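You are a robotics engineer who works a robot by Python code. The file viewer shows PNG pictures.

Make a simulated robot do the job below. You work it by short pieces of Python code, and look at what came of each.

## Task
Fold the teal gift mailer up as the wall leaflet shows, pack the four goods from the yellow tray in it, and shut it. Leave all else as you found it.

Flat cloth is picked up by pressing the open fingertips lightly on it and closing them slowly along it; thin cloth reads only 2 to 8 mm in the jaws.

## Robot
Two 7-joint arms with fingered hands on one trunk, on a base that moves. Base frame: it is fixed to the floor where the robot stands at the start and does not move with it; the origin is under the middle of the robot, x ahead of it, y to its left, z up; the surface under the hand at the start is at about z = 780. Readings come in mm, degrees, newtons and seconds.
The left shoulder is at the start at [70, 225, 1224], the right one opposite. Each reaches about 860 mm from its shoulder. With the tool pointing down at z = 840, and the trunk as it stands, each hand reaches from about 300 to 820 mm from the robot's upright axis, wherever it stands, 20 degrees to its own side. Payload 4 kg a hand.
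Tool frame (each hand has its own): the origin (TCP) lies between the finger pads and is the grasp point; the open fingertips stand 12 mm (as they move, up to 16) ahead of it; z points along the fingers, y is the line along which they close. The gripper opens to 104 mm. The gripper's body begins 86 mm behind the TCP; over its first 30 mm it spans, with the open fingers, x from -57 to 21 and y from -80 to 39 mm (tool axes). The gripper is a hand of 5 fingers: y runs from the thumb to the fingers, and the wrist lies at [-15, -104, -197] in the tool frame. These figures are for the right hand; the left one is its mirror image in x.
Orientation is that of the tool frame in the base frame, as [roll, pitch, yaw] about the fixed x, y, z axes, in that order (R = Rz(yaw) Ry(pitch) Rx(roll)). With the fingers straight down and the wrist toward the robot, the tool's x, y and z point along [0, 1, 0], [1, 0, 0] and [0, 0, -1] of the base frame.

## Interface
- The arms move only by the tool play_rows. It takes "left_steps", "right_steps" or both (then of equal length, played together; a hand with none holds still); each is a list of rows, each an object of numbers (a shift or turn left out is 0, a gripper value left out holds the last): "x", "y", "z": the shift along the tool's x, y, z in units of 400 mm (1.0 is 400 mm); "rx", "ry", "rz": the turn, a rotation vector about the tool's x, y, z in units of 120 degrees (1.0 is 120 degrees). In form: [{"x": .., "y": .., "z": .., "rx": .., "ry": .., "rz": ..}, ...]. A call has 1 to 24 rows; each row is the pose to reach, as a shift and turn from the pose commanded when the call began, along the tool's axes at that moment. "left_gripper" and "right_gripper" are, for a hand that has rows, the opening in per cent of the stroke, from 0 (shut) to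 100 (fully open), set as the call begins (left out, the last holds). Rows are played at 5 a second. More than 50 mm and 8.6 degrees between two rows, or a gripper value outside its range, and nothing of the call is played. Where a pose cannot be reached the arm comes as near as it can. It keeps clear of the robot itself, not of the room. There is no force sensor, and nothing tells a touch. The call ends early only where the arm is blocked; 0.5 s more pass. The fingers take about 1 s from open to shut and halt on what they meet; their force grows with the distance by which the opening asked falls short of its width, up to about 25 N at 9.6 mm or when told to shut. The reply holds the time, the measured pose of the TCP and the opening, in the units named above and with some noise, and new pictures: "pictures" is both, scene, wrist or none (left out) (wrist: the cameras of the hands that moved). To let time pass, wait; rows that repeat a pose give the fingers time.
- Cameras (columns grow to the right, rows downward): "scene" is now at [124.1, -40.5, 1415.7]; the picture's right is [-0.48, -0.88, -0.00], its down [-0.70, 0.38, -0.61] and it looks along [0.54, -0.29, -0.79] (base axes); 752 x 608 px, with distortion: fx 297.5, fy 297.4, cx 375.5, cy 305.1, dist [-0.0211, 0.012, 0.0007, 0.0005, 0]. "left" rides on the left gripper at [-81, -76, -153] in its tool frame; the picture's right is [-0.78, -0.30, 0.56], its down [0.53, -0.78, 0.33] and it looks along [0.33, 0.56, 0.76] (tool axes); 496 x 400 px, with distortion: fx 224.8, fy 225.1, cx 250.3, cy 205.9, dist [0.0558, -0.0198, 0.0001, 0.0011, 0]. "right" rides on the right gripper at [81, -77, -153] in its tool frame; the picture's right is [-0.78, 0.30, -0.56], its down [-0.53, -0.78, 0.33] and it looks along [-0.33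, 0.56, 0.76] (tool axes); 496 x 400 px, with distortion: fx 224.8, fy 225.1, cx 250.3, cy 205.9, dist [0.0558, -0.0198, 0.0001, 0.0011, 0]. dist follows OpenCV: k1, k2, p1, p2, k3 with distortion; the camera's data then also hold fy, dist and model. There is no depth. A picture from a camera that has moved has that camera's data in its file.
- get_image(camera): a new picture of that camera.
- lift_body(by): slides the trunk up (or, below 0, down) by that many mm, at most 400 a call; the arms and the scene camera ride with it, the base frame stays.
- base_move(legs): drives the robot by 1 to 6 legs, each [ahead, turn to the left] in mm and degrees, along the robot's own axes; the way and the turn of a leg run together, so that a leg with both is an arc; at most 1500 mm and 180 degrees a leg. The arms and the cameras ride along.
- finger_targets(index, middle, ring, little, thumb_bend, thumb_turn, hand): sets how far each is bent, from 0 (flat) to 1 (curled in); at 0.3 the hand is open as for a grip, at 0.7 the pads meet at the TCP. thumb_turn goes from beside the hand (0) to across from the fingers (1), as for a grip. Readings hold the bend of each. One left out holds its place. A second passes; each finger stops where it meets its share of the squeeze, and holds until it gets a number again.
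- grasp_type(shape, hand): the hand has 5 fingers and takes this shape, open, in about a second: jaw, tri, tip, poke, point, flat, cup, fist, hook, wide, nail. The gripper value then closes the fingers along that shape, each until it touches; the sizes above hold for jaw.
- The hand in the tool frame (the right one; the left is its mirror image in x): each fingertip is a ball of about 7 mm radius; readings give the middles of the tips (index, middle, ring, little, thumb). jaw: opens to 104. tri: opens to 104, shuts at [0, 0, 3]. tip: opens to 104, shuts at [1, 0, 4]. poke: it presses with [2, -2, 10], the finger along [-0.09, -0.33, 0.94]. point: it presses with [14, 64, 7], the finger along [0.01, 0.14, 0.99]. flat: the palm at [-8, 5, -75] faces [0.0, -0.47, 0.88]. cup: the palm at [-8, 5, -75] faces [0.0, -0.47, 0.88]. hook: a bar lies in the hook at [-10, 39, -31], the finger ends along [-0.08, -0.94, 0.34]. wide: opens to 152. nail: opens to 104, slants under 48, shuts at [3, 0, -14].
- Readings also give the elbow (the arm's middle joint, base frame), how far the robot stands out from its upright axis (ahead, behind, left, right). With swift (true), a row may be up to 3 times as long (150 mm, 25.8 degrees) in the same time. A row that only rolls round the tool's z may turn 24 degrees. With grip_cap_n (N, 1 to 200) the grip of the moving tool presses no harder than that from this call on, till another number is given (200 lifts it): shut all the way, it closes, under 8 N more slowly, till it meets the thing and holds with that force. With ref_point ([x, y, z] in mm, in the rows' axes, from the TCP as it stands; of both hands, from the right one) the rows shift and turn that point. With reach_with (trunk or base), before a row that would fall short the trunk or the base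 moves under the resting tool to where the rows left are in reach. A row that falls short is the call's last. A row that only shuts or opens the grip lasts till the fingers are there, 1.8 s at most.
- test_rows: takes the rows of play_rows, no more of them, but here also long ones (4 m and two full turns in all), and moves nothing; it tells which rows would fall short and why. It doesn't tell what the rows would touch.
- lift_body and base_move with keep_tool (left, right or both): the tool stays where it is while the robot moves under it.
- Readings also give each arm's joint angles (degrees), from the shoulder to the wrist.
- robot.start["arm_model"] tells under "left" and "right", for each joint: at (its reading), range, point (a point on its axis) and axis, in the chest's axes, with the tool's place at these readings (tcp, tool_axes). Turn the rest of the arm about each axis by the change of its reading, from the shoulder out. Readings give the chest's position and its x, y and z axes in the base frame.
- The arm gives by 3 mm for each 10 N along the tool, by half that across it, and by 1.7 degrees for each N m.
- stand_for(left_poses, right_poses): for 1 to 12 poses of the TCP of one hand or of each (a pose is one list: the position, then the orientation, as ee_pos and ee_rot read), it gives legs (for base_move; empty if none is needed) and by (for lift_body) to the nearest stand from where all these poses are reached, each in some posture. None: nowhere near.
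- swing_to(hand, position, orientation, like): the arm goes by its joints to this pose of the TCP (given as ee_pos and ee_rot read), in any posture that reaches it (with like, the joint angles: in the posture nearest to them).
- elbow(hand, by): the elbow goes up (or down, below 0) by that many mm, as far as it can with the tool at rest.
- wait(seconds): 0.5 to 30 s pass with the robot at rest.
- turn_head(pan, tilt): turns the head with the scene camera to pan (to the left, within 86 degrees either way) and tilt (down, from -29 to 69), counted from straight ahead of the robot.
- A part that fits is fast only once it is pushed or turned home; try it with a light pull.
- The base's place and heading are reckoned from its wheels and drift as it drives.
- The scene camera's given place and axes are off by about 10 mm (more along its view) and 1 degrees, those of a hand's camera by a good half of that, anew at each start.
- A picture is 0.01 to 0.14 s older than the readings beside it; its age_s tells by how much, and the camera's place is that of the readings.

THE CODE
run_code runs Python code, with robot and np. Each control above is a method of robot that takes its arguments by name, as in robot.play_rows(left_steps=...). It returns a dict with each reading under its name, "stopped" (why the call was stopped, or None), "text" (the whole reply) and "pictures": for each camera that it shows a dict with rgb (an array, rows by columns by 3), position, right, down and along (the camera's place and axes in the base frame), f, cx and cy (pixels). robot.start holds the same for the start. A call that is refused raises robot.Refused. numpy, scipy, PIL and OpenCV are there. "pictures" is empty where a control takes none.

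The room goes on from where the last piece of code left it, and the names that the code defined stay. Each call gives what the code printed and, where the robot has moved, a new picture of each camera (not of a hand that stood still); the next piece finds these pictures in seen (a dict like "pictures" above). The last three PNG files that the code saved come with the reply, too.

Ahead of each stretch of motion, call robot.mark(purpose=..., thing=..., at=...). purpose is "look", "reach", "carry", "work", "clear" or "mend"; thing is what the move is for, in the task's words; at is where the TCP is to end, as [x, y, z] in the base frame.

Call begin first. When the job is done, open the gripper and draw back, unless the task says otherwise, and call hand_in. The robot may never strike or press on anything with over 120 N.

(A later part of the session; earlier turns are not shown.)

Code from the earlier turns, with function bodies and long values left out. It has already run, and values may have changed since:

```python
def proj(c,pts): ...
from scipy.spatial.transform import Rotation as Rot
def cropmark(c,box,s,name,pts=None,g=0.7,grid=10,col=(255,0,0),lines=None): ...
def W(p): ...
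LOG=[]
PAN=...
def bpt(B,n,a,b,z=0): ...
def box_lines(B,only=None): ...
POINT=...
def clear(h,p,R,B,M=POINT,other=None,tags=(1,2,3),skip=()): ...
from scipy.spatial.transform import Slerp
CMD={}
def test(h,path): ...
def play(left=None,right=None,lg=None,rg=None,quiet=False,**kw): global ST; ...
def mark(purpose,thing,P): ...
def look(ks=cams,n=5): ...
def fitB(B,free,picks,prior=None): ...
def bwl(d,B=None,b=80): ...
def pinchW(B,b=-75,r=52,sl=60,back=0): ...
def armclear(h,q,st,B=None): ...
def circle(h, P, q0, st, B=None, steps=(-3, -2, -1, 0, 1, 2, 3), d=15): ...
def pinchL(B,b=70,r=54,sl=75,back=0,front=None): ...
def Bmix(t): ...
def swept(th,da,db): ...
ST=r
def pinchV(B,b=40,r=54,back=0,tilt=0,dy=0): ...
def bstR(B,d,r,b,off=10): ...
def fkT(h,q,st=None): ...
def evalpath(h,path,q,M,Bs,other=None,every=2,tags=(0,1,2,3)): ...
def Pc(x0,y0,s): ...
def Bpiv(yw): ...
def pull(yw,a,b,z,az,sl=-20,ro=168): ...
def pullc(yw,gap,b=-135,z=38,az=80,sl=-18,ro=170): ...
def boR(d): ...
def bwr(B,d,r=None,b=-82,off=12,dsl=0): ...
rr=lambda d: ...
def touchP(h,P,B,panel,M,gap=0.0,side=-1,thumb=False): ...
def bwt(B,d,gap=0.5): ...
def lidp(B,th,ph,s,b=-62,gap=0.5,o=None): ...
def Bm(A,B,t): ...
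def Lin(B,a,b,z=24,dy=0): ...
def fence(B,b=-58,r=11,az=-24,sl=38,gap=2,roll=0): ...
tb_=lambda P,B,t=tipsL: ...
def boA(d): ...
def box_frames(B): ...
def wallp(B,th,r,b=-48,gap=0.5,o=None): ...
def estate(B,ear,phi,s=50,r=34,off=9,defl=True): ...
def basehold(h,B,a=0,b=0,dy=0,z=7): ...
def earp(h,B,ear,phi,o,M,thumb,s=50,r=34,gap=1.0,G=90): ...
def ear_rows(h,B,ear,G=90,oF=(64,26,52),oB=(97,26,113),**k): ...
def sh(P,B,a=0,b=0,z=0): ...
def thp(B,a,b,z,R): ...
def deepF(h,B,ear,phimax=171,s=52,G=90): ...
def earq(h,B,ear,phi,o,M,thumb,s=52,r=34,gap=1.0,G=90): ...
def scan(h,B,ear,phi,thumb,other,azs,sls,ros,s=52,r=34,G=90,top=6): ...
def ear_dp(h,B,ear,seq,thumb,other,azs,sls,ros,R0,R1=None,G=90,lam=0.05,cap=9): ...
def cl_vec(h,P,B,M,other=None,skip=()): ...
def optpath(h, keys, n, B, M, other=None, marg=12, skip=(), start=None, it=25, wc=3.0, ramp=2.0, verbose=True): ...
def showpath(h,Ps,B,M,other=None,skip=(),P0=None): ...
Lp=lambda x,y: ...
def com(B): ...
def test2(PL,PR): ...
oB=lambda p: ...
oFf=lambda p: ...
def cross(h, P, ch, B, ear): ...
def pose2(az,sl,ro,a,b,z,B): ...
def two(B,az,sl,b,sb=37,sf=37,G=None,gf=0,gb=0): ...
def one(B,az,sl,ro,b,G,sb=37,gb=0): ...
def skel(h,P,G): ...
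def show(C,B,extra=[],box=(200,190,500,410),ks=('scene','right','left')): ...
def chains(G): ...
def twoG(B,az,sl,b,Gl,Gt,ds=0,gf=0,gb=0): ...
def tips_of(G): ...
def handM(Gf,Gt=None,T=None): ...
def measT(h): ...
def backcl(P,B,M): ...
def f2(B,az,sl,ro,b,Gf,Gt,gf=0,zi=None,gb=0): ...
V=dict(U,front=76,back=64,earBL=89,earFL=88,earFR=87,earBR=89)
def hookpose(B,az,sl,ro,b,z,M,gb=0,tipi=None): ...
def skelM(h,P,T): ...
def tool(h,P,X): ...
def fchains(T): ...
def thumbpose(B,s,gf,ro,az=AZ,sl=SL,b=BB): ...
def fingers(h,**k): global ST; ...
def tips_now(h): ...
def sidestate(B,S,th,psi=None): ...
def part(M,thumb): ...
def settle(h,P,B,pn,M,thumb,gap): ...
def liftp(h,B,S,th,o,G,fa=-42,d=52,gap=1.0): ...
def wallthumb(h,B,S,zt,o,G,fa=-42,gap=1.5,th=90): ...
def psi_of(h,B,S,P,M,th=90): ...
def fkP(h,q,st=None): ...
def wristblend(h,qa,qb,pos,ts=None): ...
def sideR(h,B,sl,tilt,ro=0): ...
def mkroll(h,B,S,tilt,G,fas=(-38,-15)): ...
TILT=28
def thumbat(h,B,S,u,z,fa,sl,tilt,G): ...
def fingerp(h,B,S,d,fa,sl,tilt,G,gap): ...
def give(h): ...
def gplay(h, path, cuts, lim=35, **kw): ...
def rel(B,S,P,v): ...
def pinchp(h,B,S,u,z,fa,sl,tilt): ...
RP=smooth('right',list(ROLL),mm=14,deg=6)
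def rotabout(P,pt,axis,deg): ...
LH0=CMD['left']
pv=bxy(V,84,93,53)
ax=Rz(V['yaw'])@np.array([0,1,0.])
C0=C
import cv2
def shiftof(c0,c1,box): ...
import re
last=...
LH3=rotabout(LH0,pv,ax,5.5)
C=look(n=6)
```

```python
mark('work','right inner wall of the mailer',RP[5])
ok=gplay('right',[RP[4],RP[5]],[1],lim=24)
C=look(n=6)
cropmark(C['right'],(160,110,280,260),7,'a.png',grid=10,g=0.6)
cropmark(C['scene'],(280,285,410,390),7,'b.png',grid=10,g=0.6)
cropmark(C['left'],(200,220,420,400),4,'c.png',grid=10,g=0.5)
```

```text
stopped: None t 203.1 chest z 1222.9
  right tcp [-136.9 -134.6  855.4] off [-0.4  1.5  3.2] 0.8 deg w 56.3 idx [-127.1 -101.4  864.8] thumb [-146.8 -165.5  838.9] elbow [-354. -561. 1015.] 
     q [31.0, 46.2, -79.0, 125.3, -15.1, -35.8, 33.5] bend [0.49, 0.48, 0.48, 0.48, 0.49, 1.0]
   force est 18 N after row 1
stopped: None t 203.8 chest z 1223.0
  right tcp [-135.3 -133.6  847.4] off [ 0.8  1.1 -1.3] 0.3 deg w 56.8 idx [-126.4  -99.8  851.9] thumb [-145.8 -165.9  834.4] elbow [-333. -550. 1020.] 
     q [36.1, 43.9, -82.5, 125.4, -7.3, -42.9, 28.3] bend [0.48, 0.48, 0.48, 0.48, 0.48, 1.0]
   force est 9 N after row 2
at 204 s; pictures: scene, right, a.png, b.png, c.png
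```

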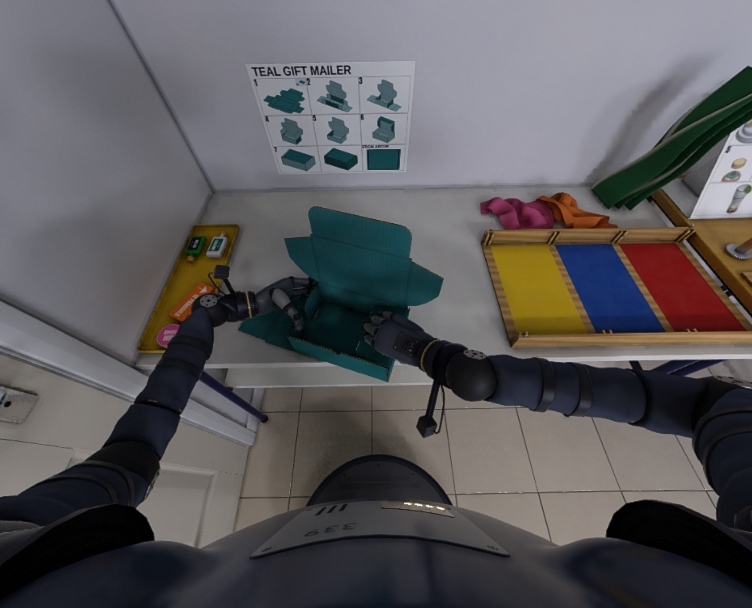

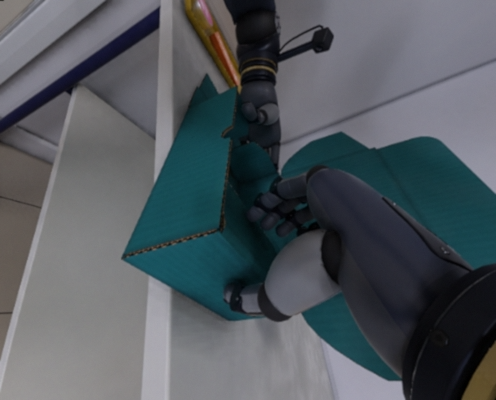

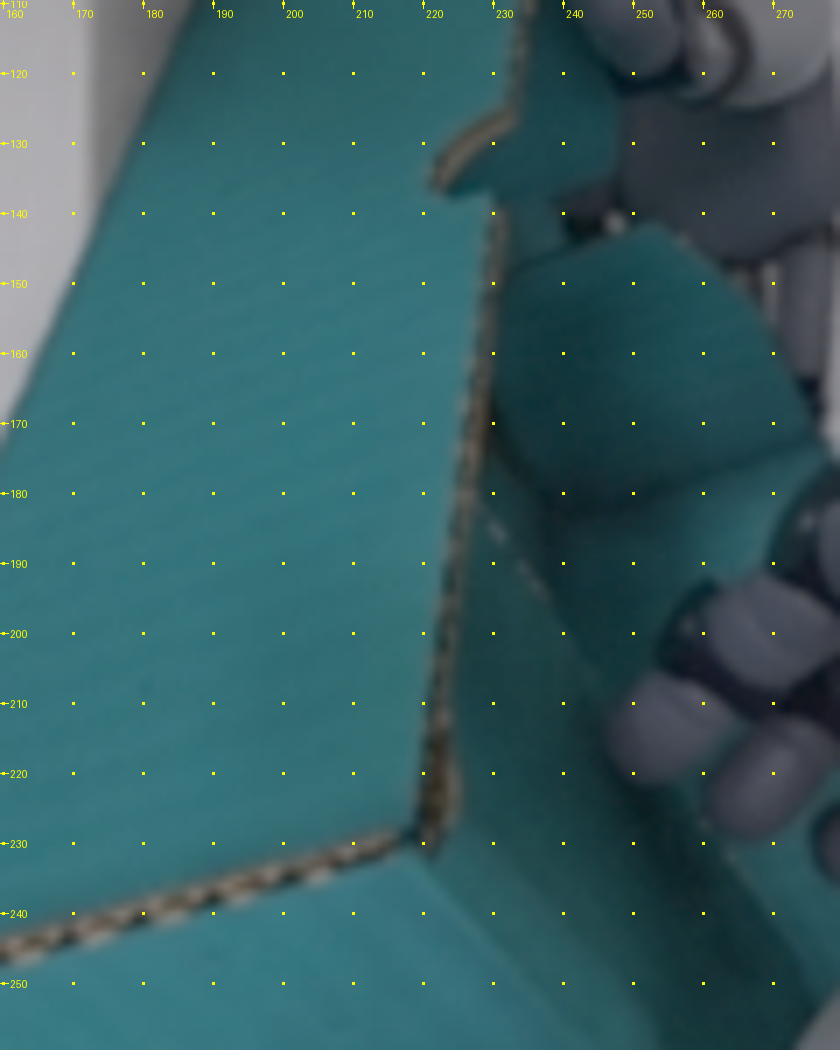

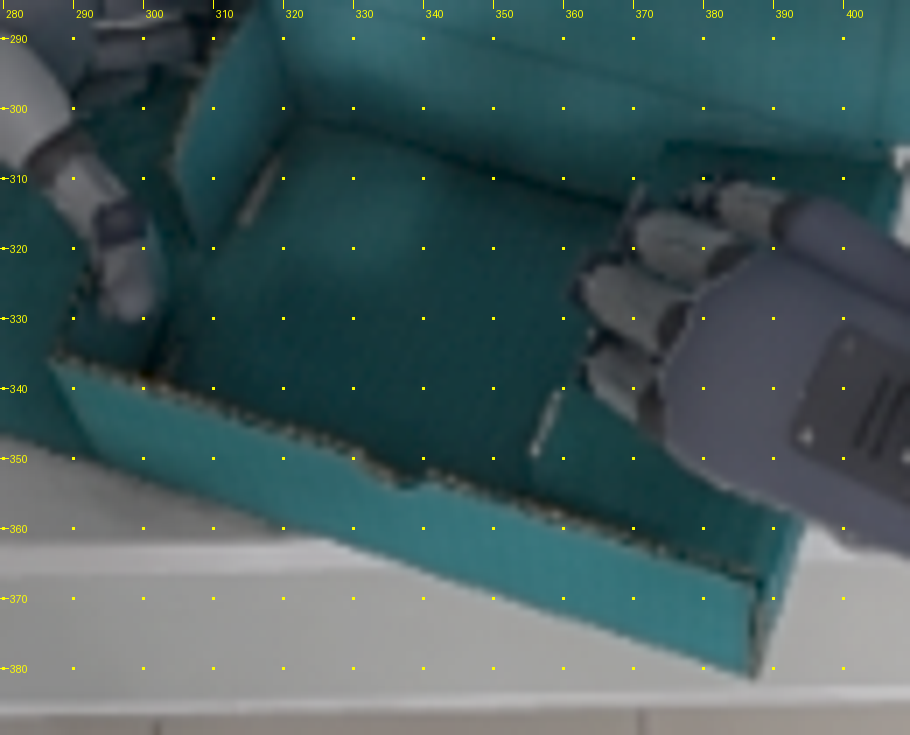

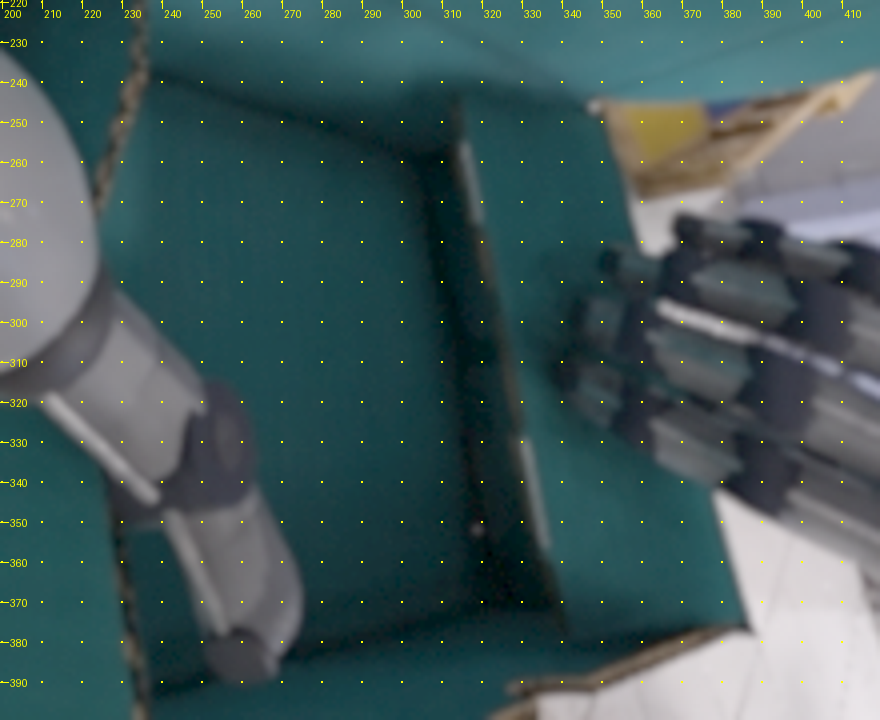

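```python
mark('work','right inner wall of the mailer',RP[-1])
ok=gplay('right',RP[6:],[],lim=30)
C=look(n=6)
show(C,dict(V,front=90.5,back=89,outR=90.5,rimR=75,inR=48))
print(len(RP))
```

```text
stopped: None t 204.7 chest z 1224.5
  right tcp [-135.5 -133.2  839.4] off [ 0.1  0.5 -1.2] 0.2 deg w 55.9 idx [-126.3  -99.3  838.1] thumb [-146.7 -167.1  832.3] elbow [-299. -535. 1026.] 
     q [43.2, 39.4, -87.2, 124.7, 2.3, -54.1, 22.7] bend [0.49, 0.48, 0.48, 0.48, 0.48, 1.0]
   force est 6 N after row 2
8
at 205 s; pictures: scene, right, s.png, r.png, l.png
```

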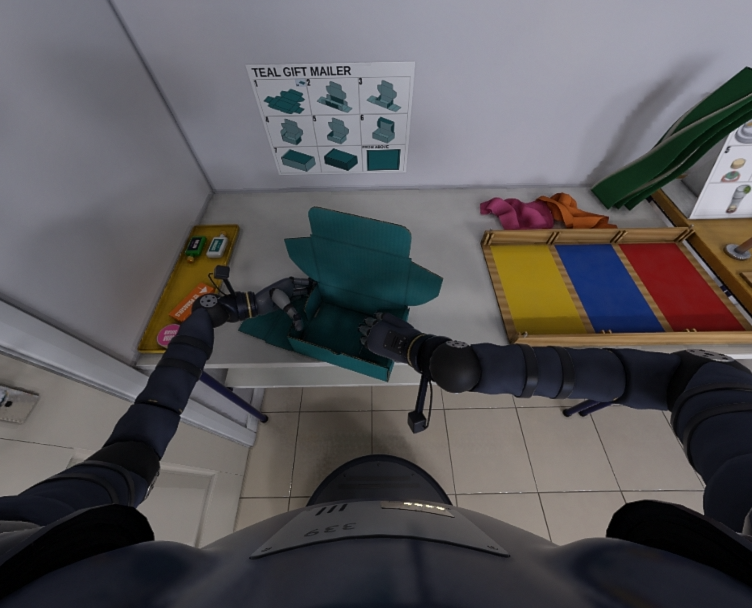

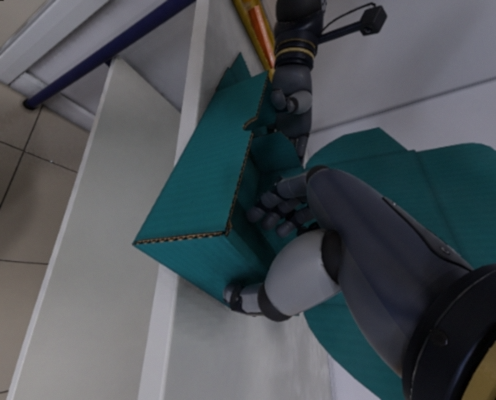

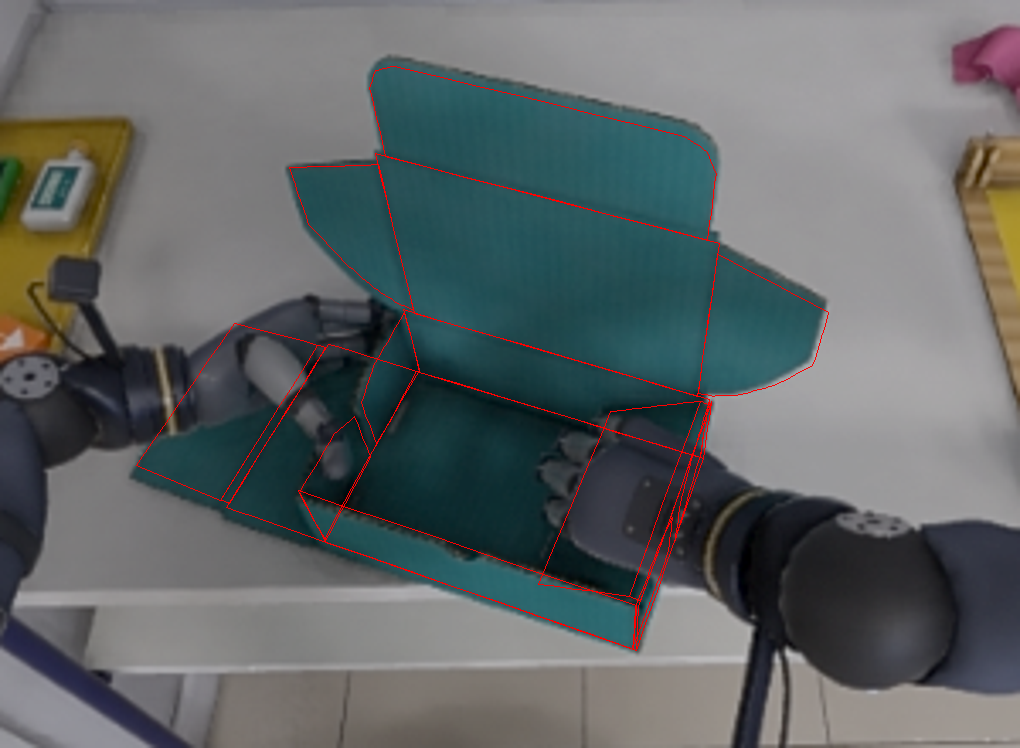

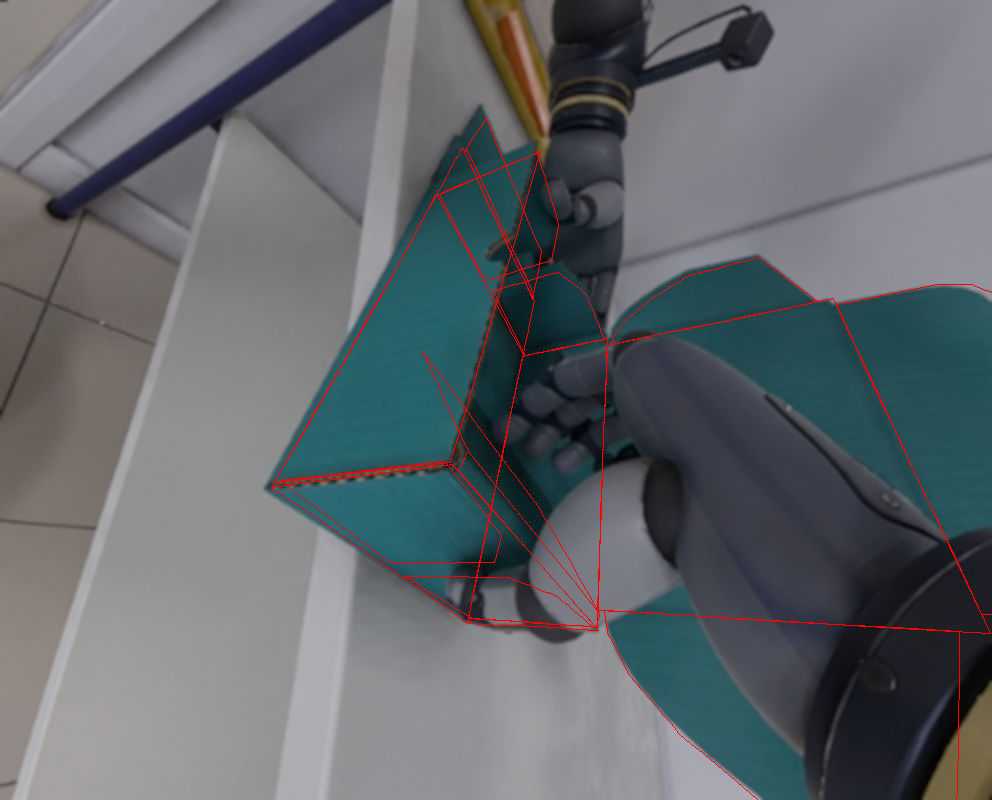

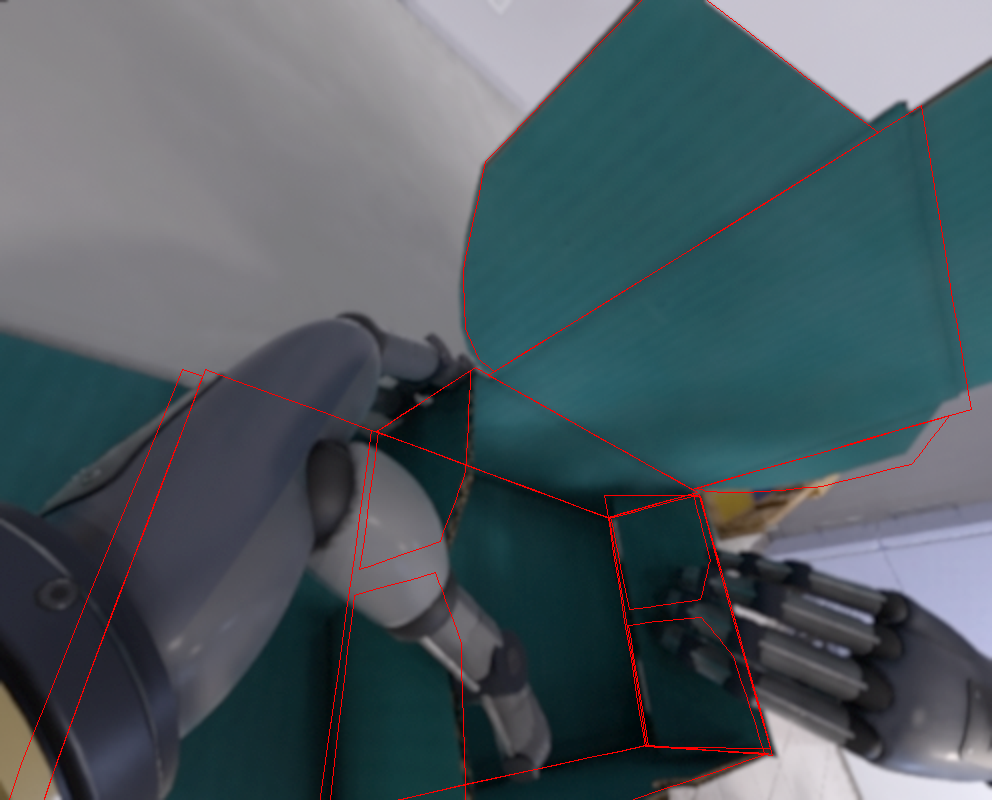

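```python
Vc=dict(V,a=-88.8,b=-54.6,front=90.5,back=88)
FIN=pinchp('right',Vc,'R',3.5,36,-13,90,TILT)
def lerp(P,Q,t): return (P[0]*(1-t)+Q[0]*t, Slerp([0,1],Rot.from_matrix(np.array([P[1],Q[1]])))(t).as_matrix())
pth=[lerp(CMD['right'],FIN,0.6),FIN]
print(test('right',pth))
mark('work','right inner wall of the mailer',FIN)
play(right=pth+[FIN],rg=0)
print('give',give('right'),ST['right_fingertips'])
C=look(n=6)
show(C,dict(Vc,outR=90,rimR=90,inR=90))
```

```text
every row is in reach
stopped: None t 205.8 chest z 1224.5
  right tcp [-141.8 -151.3  817.4] off [-0.4  0.3  0.5] 0.2 deg w 44.3 idx [-132.3 -117.   811.4] thumb [-150.2 -174.9  814.3] elbow [-292. -529. 1031.] 
     q [44.7, 38.5, -89.6, 123.0, 6.9, -58.7, 18.8] bend [0.47, 0.52, 0.58, 0.57, 0.56, 1.0]
give 2.658343031873426 [[5.8, 35.5, 3.8], [-11.1, 30.1, 3.8], [-26.8, 23.3, 0.0], [-43.4, 25.8, -12.0], [0.9, -25.0, 2.9]]
at 206 s; pictures: scene, right, s.png, r.png, l.png
```

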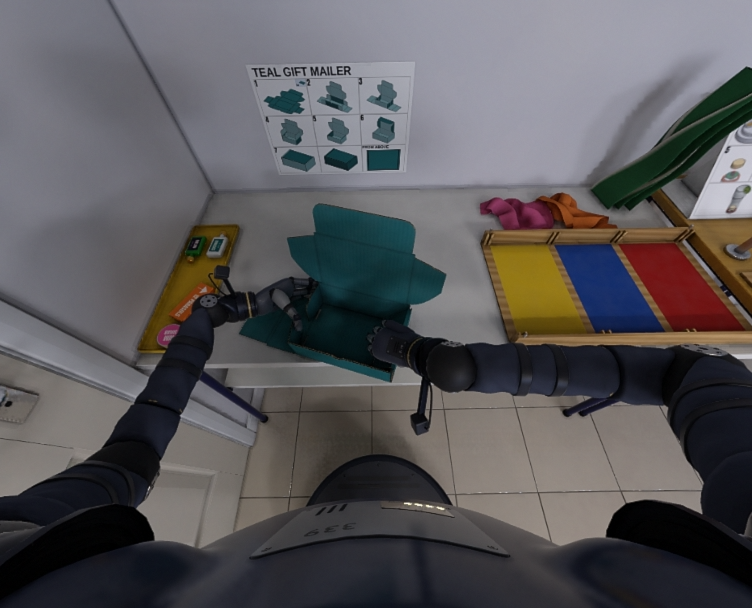

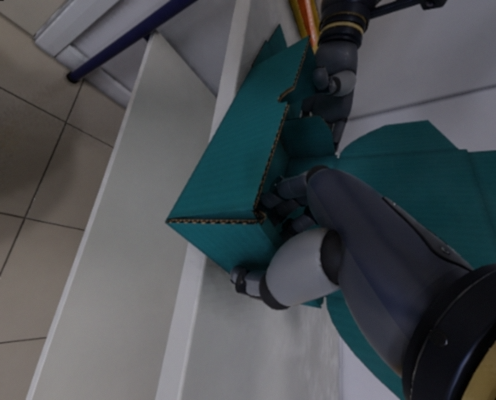

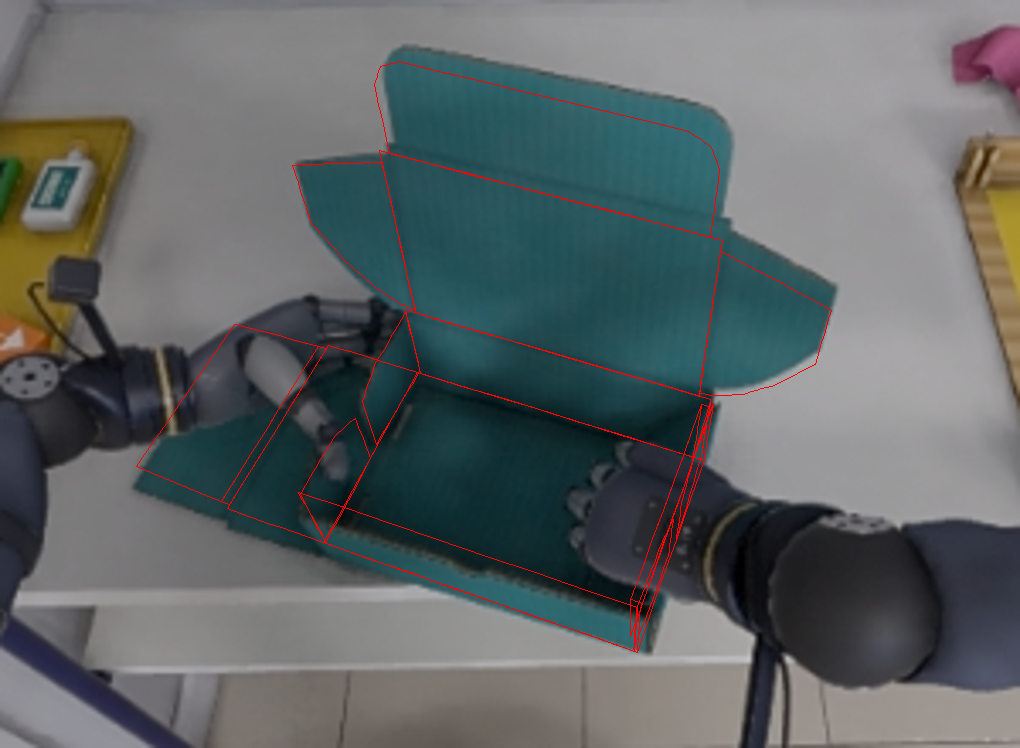

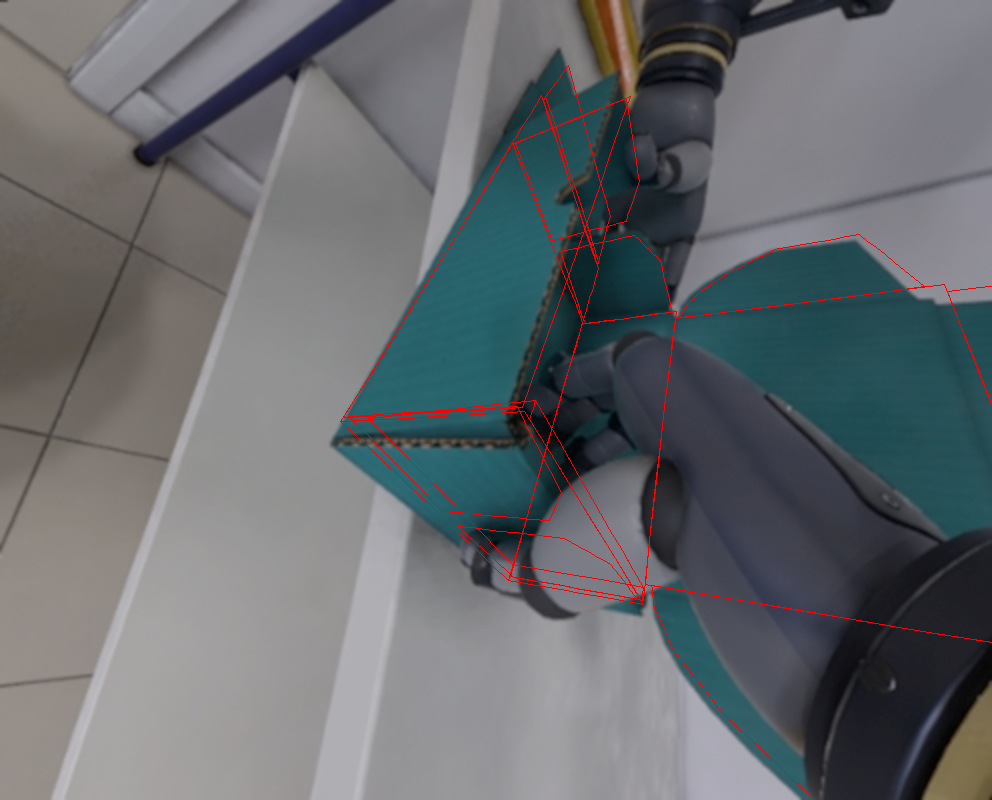

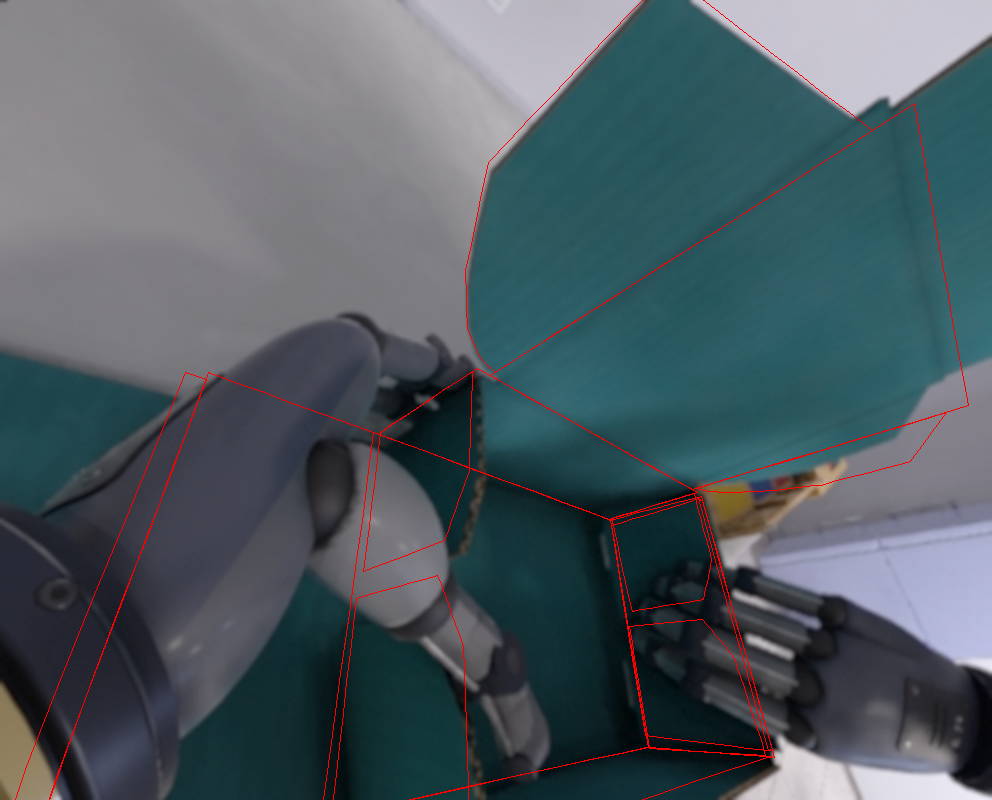

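```python
r=robot.get_image(camera='left'); print({k:r[k] for k in r if k.startswith('right_') or k=='time_s'})
C=look(n=8)
cropmark(C['right'],(150,20,380,320),3.3,'a.png',grid=10,g=0.6)
cropmark(C['scene'],(235,270,425,390),5.4,'b.png',grid=10,g=0.6)
cropmark(C['left'],(200,220,420,400),4.5,'c.png',grid=10,g=0.45)
```

```text
{}
at 206 s; pictures: a.png, b.png, c.png
```

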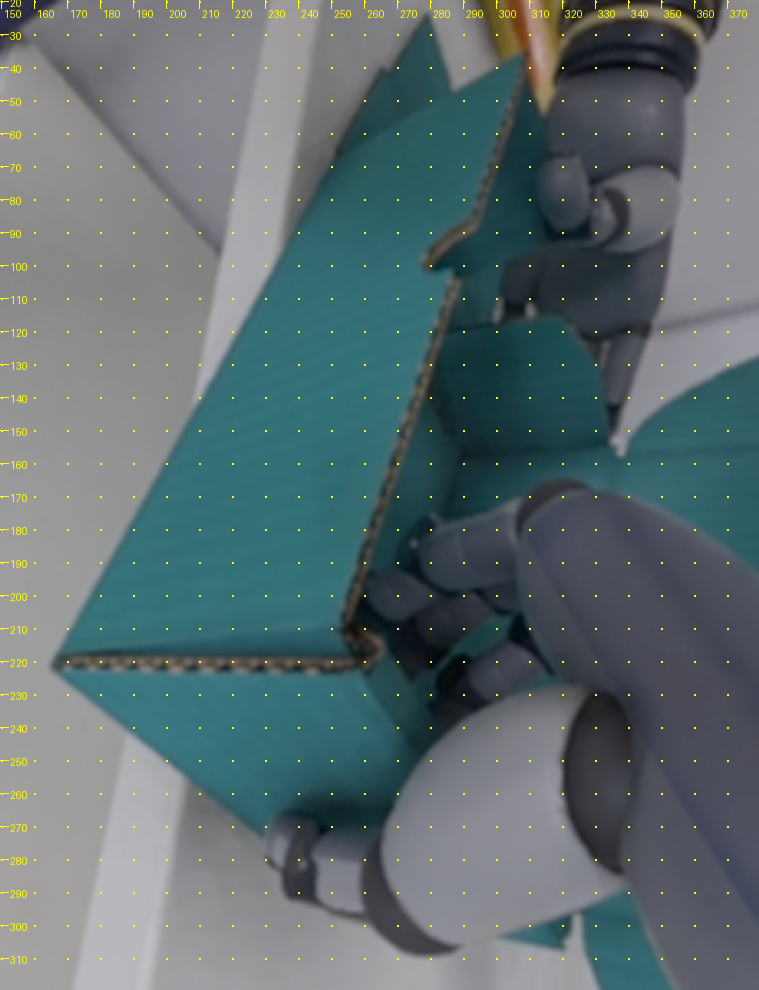

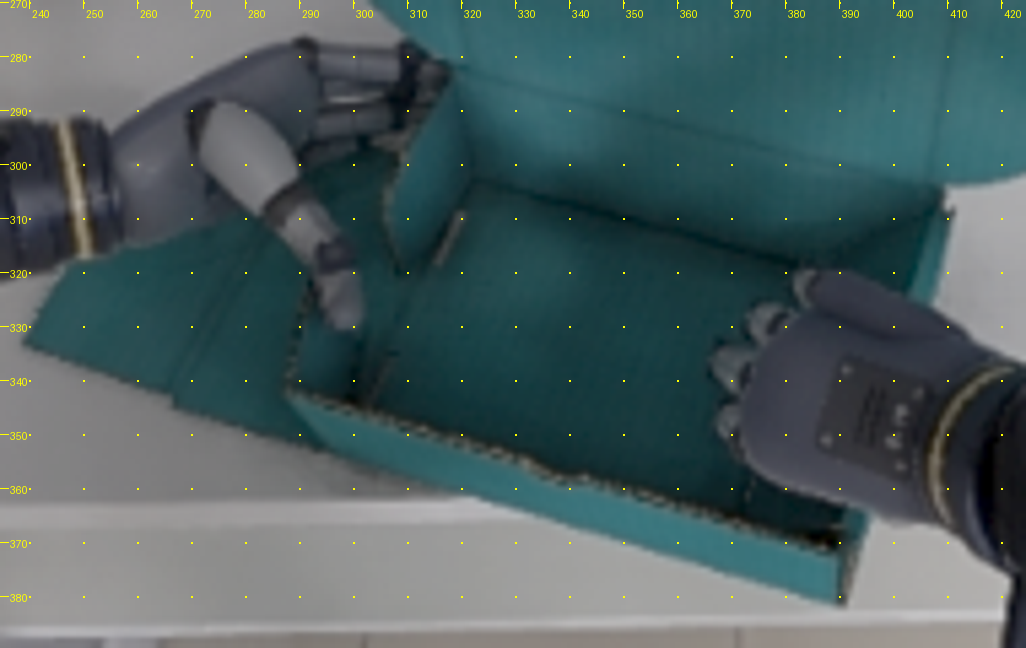

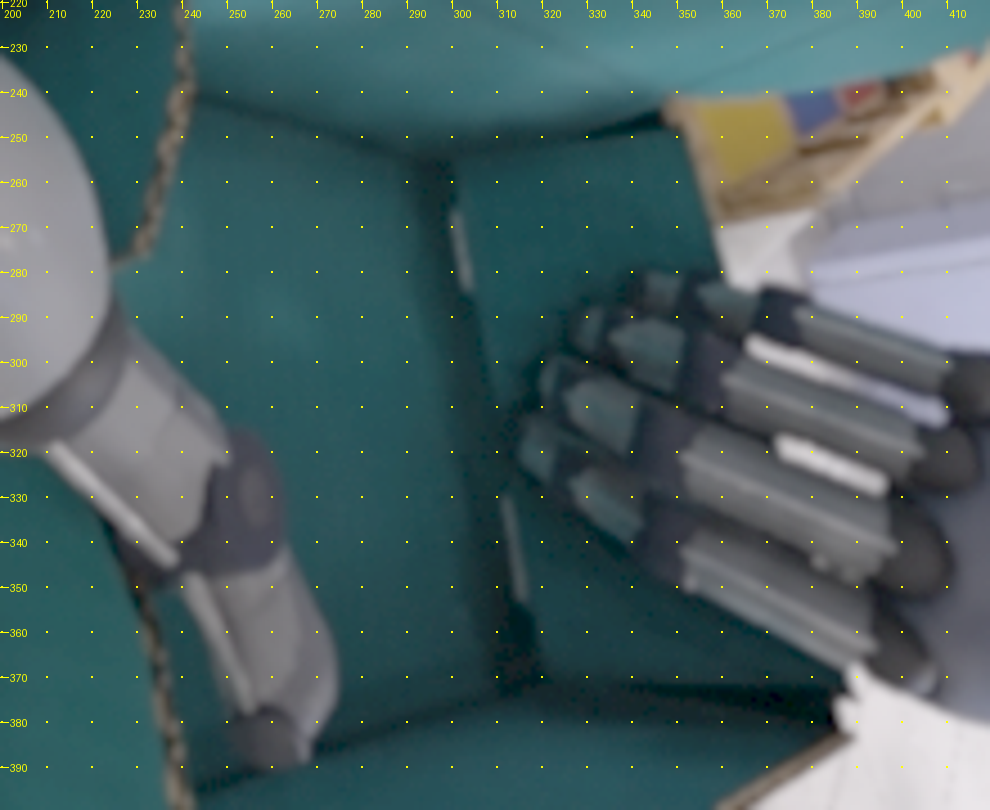

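```python
mark('work','right inner wall of the mailer',CMD['right'])
fingers('right',index=0.7,middle=0.7,ring=0.7,little=0.7,thumb_bend=0.7)
print('give',give('right'),ST['right_fingertips']); print(ST['text'][:300])
C=look(n=8)
cropmark(C['right'],(150,20,380,320),3.3,'a.png',grid=10,g=0.6)
cropmark(C['scene'],(235,270,425,390),5.4,'b.png',grid=10,g=0.6)
cropmark(C['left'],(200,220,420,400),4.5,'c.png',grid=10,g=0.45)
```

```text
stopped: None t 207.4 chest z 1224.4
  right tcp [-141.8 -152.6  817.6] off [-0.4 -1.   0.7] 0.5 deg w 15.7 idx [-138.6 -135.5  809.1] thumb [-142.8 -166.4  815.2] elbow [-292. -526. 1031.] 
     q [45.1, 38.5, -89.8, 123.0, 7.5, -58.7, 18.4] bend [0.6, 0.57, 0.62, 0.69, 0.68, 1.0]
[[6.6, 17.2, 6.0], [-11.0, 22.4, 6.0], [-31.7, 14.4, 3.9], [-42.6, 10.1, -11.9], [-2.3, -13.2, 4.0]]
give 7.483950592869607 [[6.6, 17.2, 6.0], [-11.0, 22.4, 6.0], [-31.7, 14.4, 3.9], [-42.6, 10.1, -11.9], [-2.3, -13.2, 4.0]]
time_s: 207.4
left_ee_pos: [529.3, -248.2, 846.1]
left_ee_rot: [-124.2, 72.7, 108.7]
left_grip_width: 124.4
left_shape: fingers
left_bend: [0.33, 0.32, 0.32, 0.0, 0.0, 1.0]
left_fingertips: [[-5.2, 55.7, 2.2], [10.2, 56.8, 4.4], [27.5, 56.5, 0.6], [45.4, 78.5, -38.1], [11.5, -82.8, -14.8]]
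left_join
at 207 s; pictures: scene, right, a.png, b.png, c.png
```

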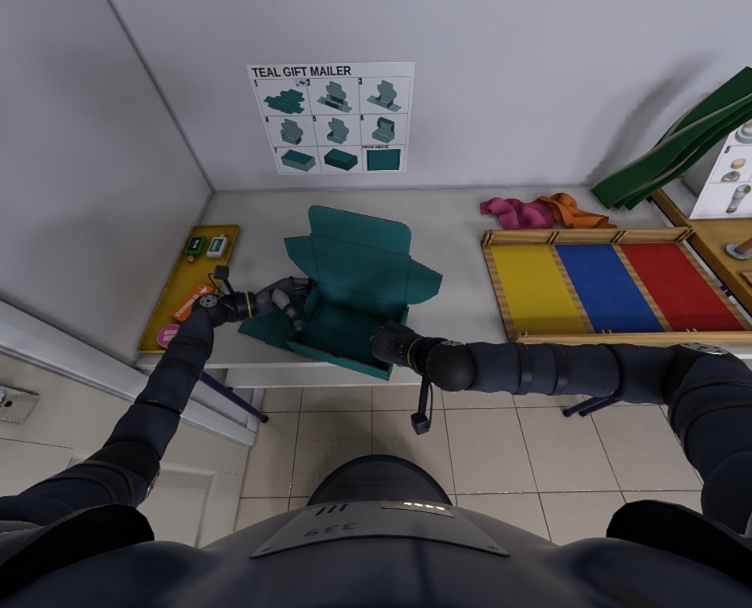

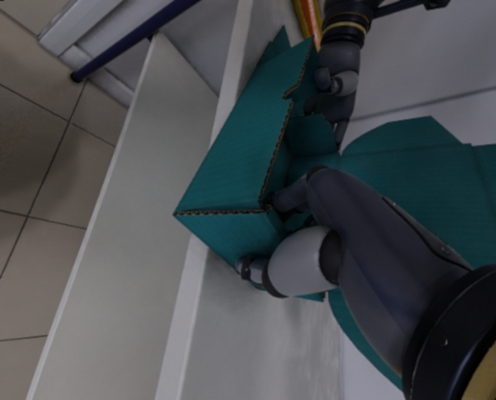

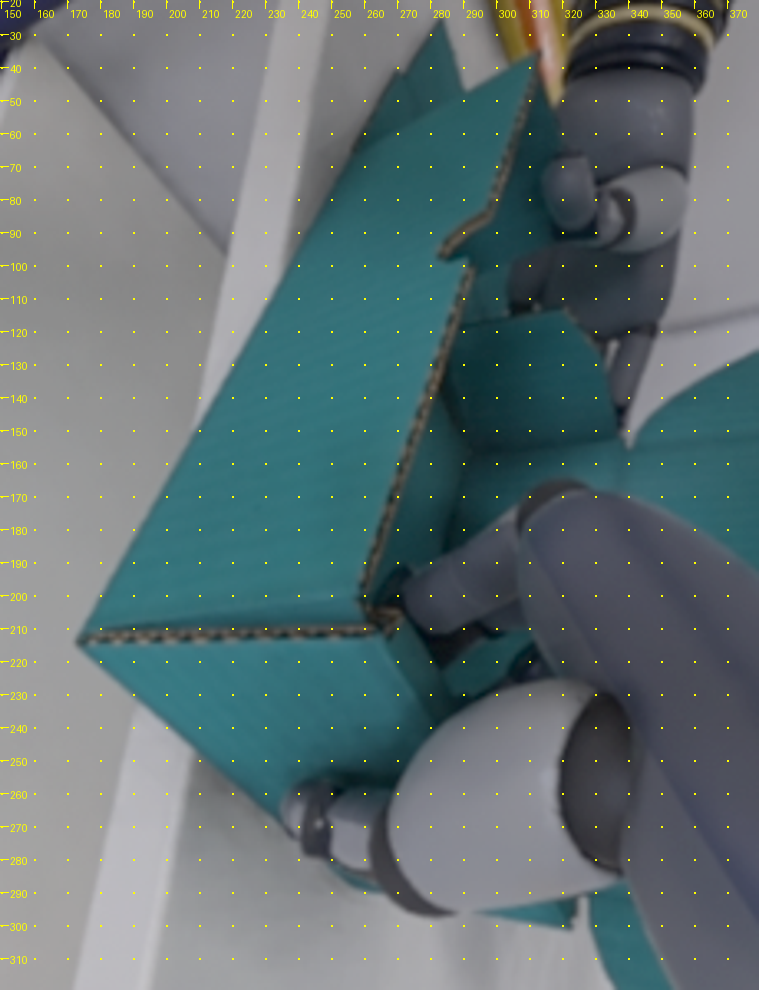

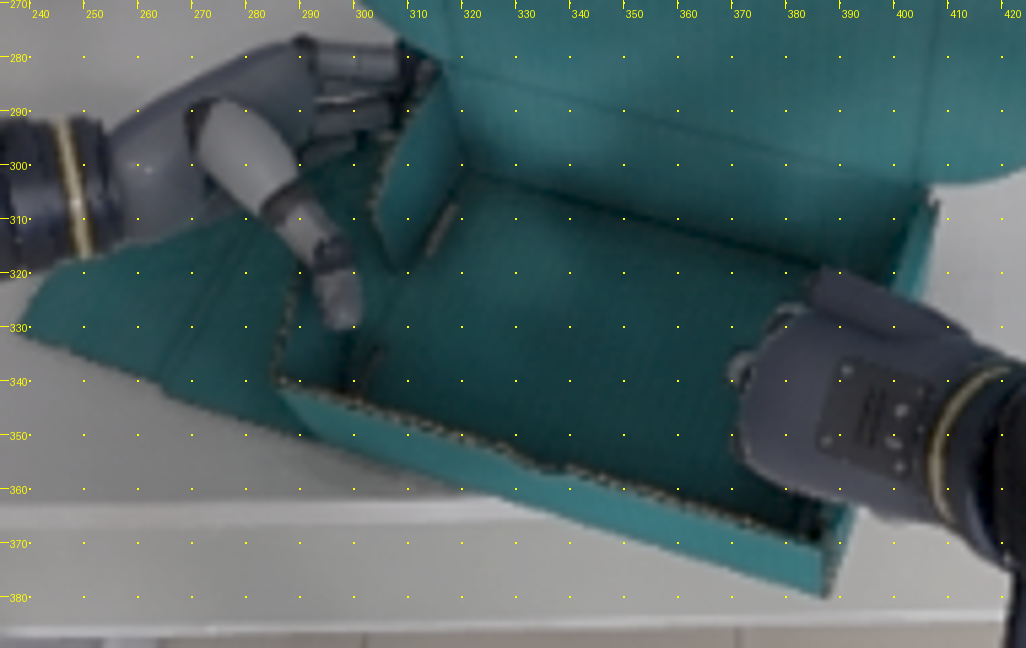

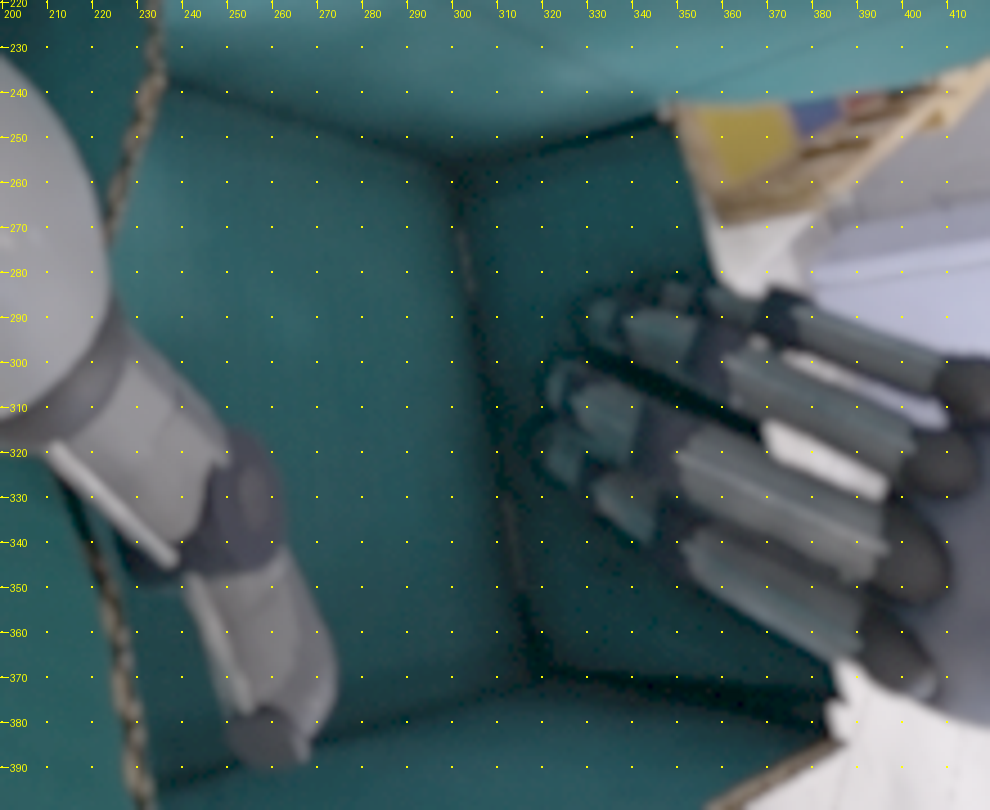

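```python
print(ST['text']); print([k for k in ST])
print([t for t in LOG if 'click' in t.lower()])
cropmark(C['left'],(280,230,400,390),6.5,'c.png',grid=10,g=0.35)
picks=[(C['right'],'base',(-74.5,-113),(173.5,213.5)),(C['scene'],'base',(-74.5,-113),(387.3,380)),(C['scene'],'inL',(-67.5,268.5),(238,331.5)),(C['scene'],'outL',(-74.5,189),(264.5,342.5)),
(C['right'],'inL',(-67.5,268.5),(283,25.5)),(C['right'],'front',(-149,111),(312,34)),(C['right'],'front',(-149,-111),(259,202)),(C['scene'],'front',(-149,111),(285.5,340)),(C['scene'],'front',(-149,-111),(387,370.5)),
(C['right'],'outR',(-74.5,-189),(264,210)),(C['right'],'outR',(74.5,-189),(323,300.5)),(C['scene'],'outR',(74.5,-189),(408.3,306.5)),(C['scene'],'back',(149.7,-110.5),(407,304)),(C['left'],'back',(149.7,-110.5),(348,242)),(C['scene'],'dustR',(296,-168),(442.5,276)),(C['scene'],'dustL',(296,168),(284,238.5))]
print(PAN['dustR'][3])
Bf=fitB(dict(V,outR=88,rimR=80,inR=90,front=82,back=86),['a','b','yaw','front','back','outR'],picks[:-2])
show(C,Bf,ks=('scene','right'))
```

```text
time_s: 207.4
left_ee_pos: [529.3, -248.2, 846.1]
left_ee_rot: [-124.2, 72.7, 108.7]
left_grip_width: 124.4
left_shape: fingers
left_bend: [0.33, 0.32, 0.32, 0.0, 0.0, 1.0]
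left_fingertips: [[-5.2, 55.7, 2.2], [10.2, 56.8, 4.4], [27.5, 56.5, 0.6], [45.4, 78.5, -38.1], [11.5, -82.8, -14.8]]
left_joint angles: [13.8, 25.9, -13.5, 74.9, 102.5, -62.1, 7.9]
left_elbow: [290.6, 101.7, 938.4]
right_ee_pos: [360.1, -364.0, 817.6]
right_ee_rot: [-179.6, 28.0, 137.0]
right_grip_width: 15.7
right_shape: fingers
right_bend: [0.6, 0.57, 0.62, 0.69, 0.68, 1.0]
right_fingertips: [[6.6, 17.2, 6.0], [-11.0, 22.4, 6.0], [-31.7, 14.4, 3.9], [-42.6, 10.1, -11.9], [-2.3, -13.2, 4.0]]
right_joint angles: [45.1, 38.5, -89.8, 123.0, 7.5, -58.7, 18.4]
right_elbow: [77.7, -651.4, 1031.0]
trunk travel left (down, up): [-718.0, 222.0]
robot x, y, heading: [1.7, -165.1, -23.4]
stands out: [603.0, 270.0, 434.0, 477.0]
chest position: [2.3, -166.8, 1224.4]
chest axes: [[0.9188, -0.3948, -0.0002], [0.3948, 0.9188, -0.0001], [0.0002, 0.0, 1.0]]
head pan, tilt: [0.0, 56.0]
['stopped', 'text', 'time_s', 'left_ee_pos', 'left_ee_rot', 'left_grip_width', 'left_shape', 'left_bend', 'left_fingertips', 'left_joint angles', 'left_elbow', 'right_ee_pos', 'right_ee_rot', 'right_grip_width', 'right_shape', 'right_bend', 'right_fingertips', 'right_joint angles', 'right_elbow', 'trunk travel left (down, up)', 'robot x, y, heading', 'stands out', 'chest position', 'chest axes', 'head pan, tilt', 'pictures']
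[]
[(153, -102.5), (155, -113), (165, -130), (185, -149), (215, -168), (265, -168), (288, -102.5)]
{'a': -87.9, 'b': -51.6, 'yaw': -18.6, 'back': 88.1, 'front': 84.9, 'earFR': 89, 'earFL': 89, 'earBR': 87.5, 'lid': 0, 'earBL': 89, 'outR': 89.7, 'rimR': 80, 'inR': 90} res [0.9 0.7 1.4 0.4 0.5 2.4 2.8 1.2 1.  2.  2.7 1.3 1.  1.9]
at 207 s; pictures: c.png, s.png, r.png
```

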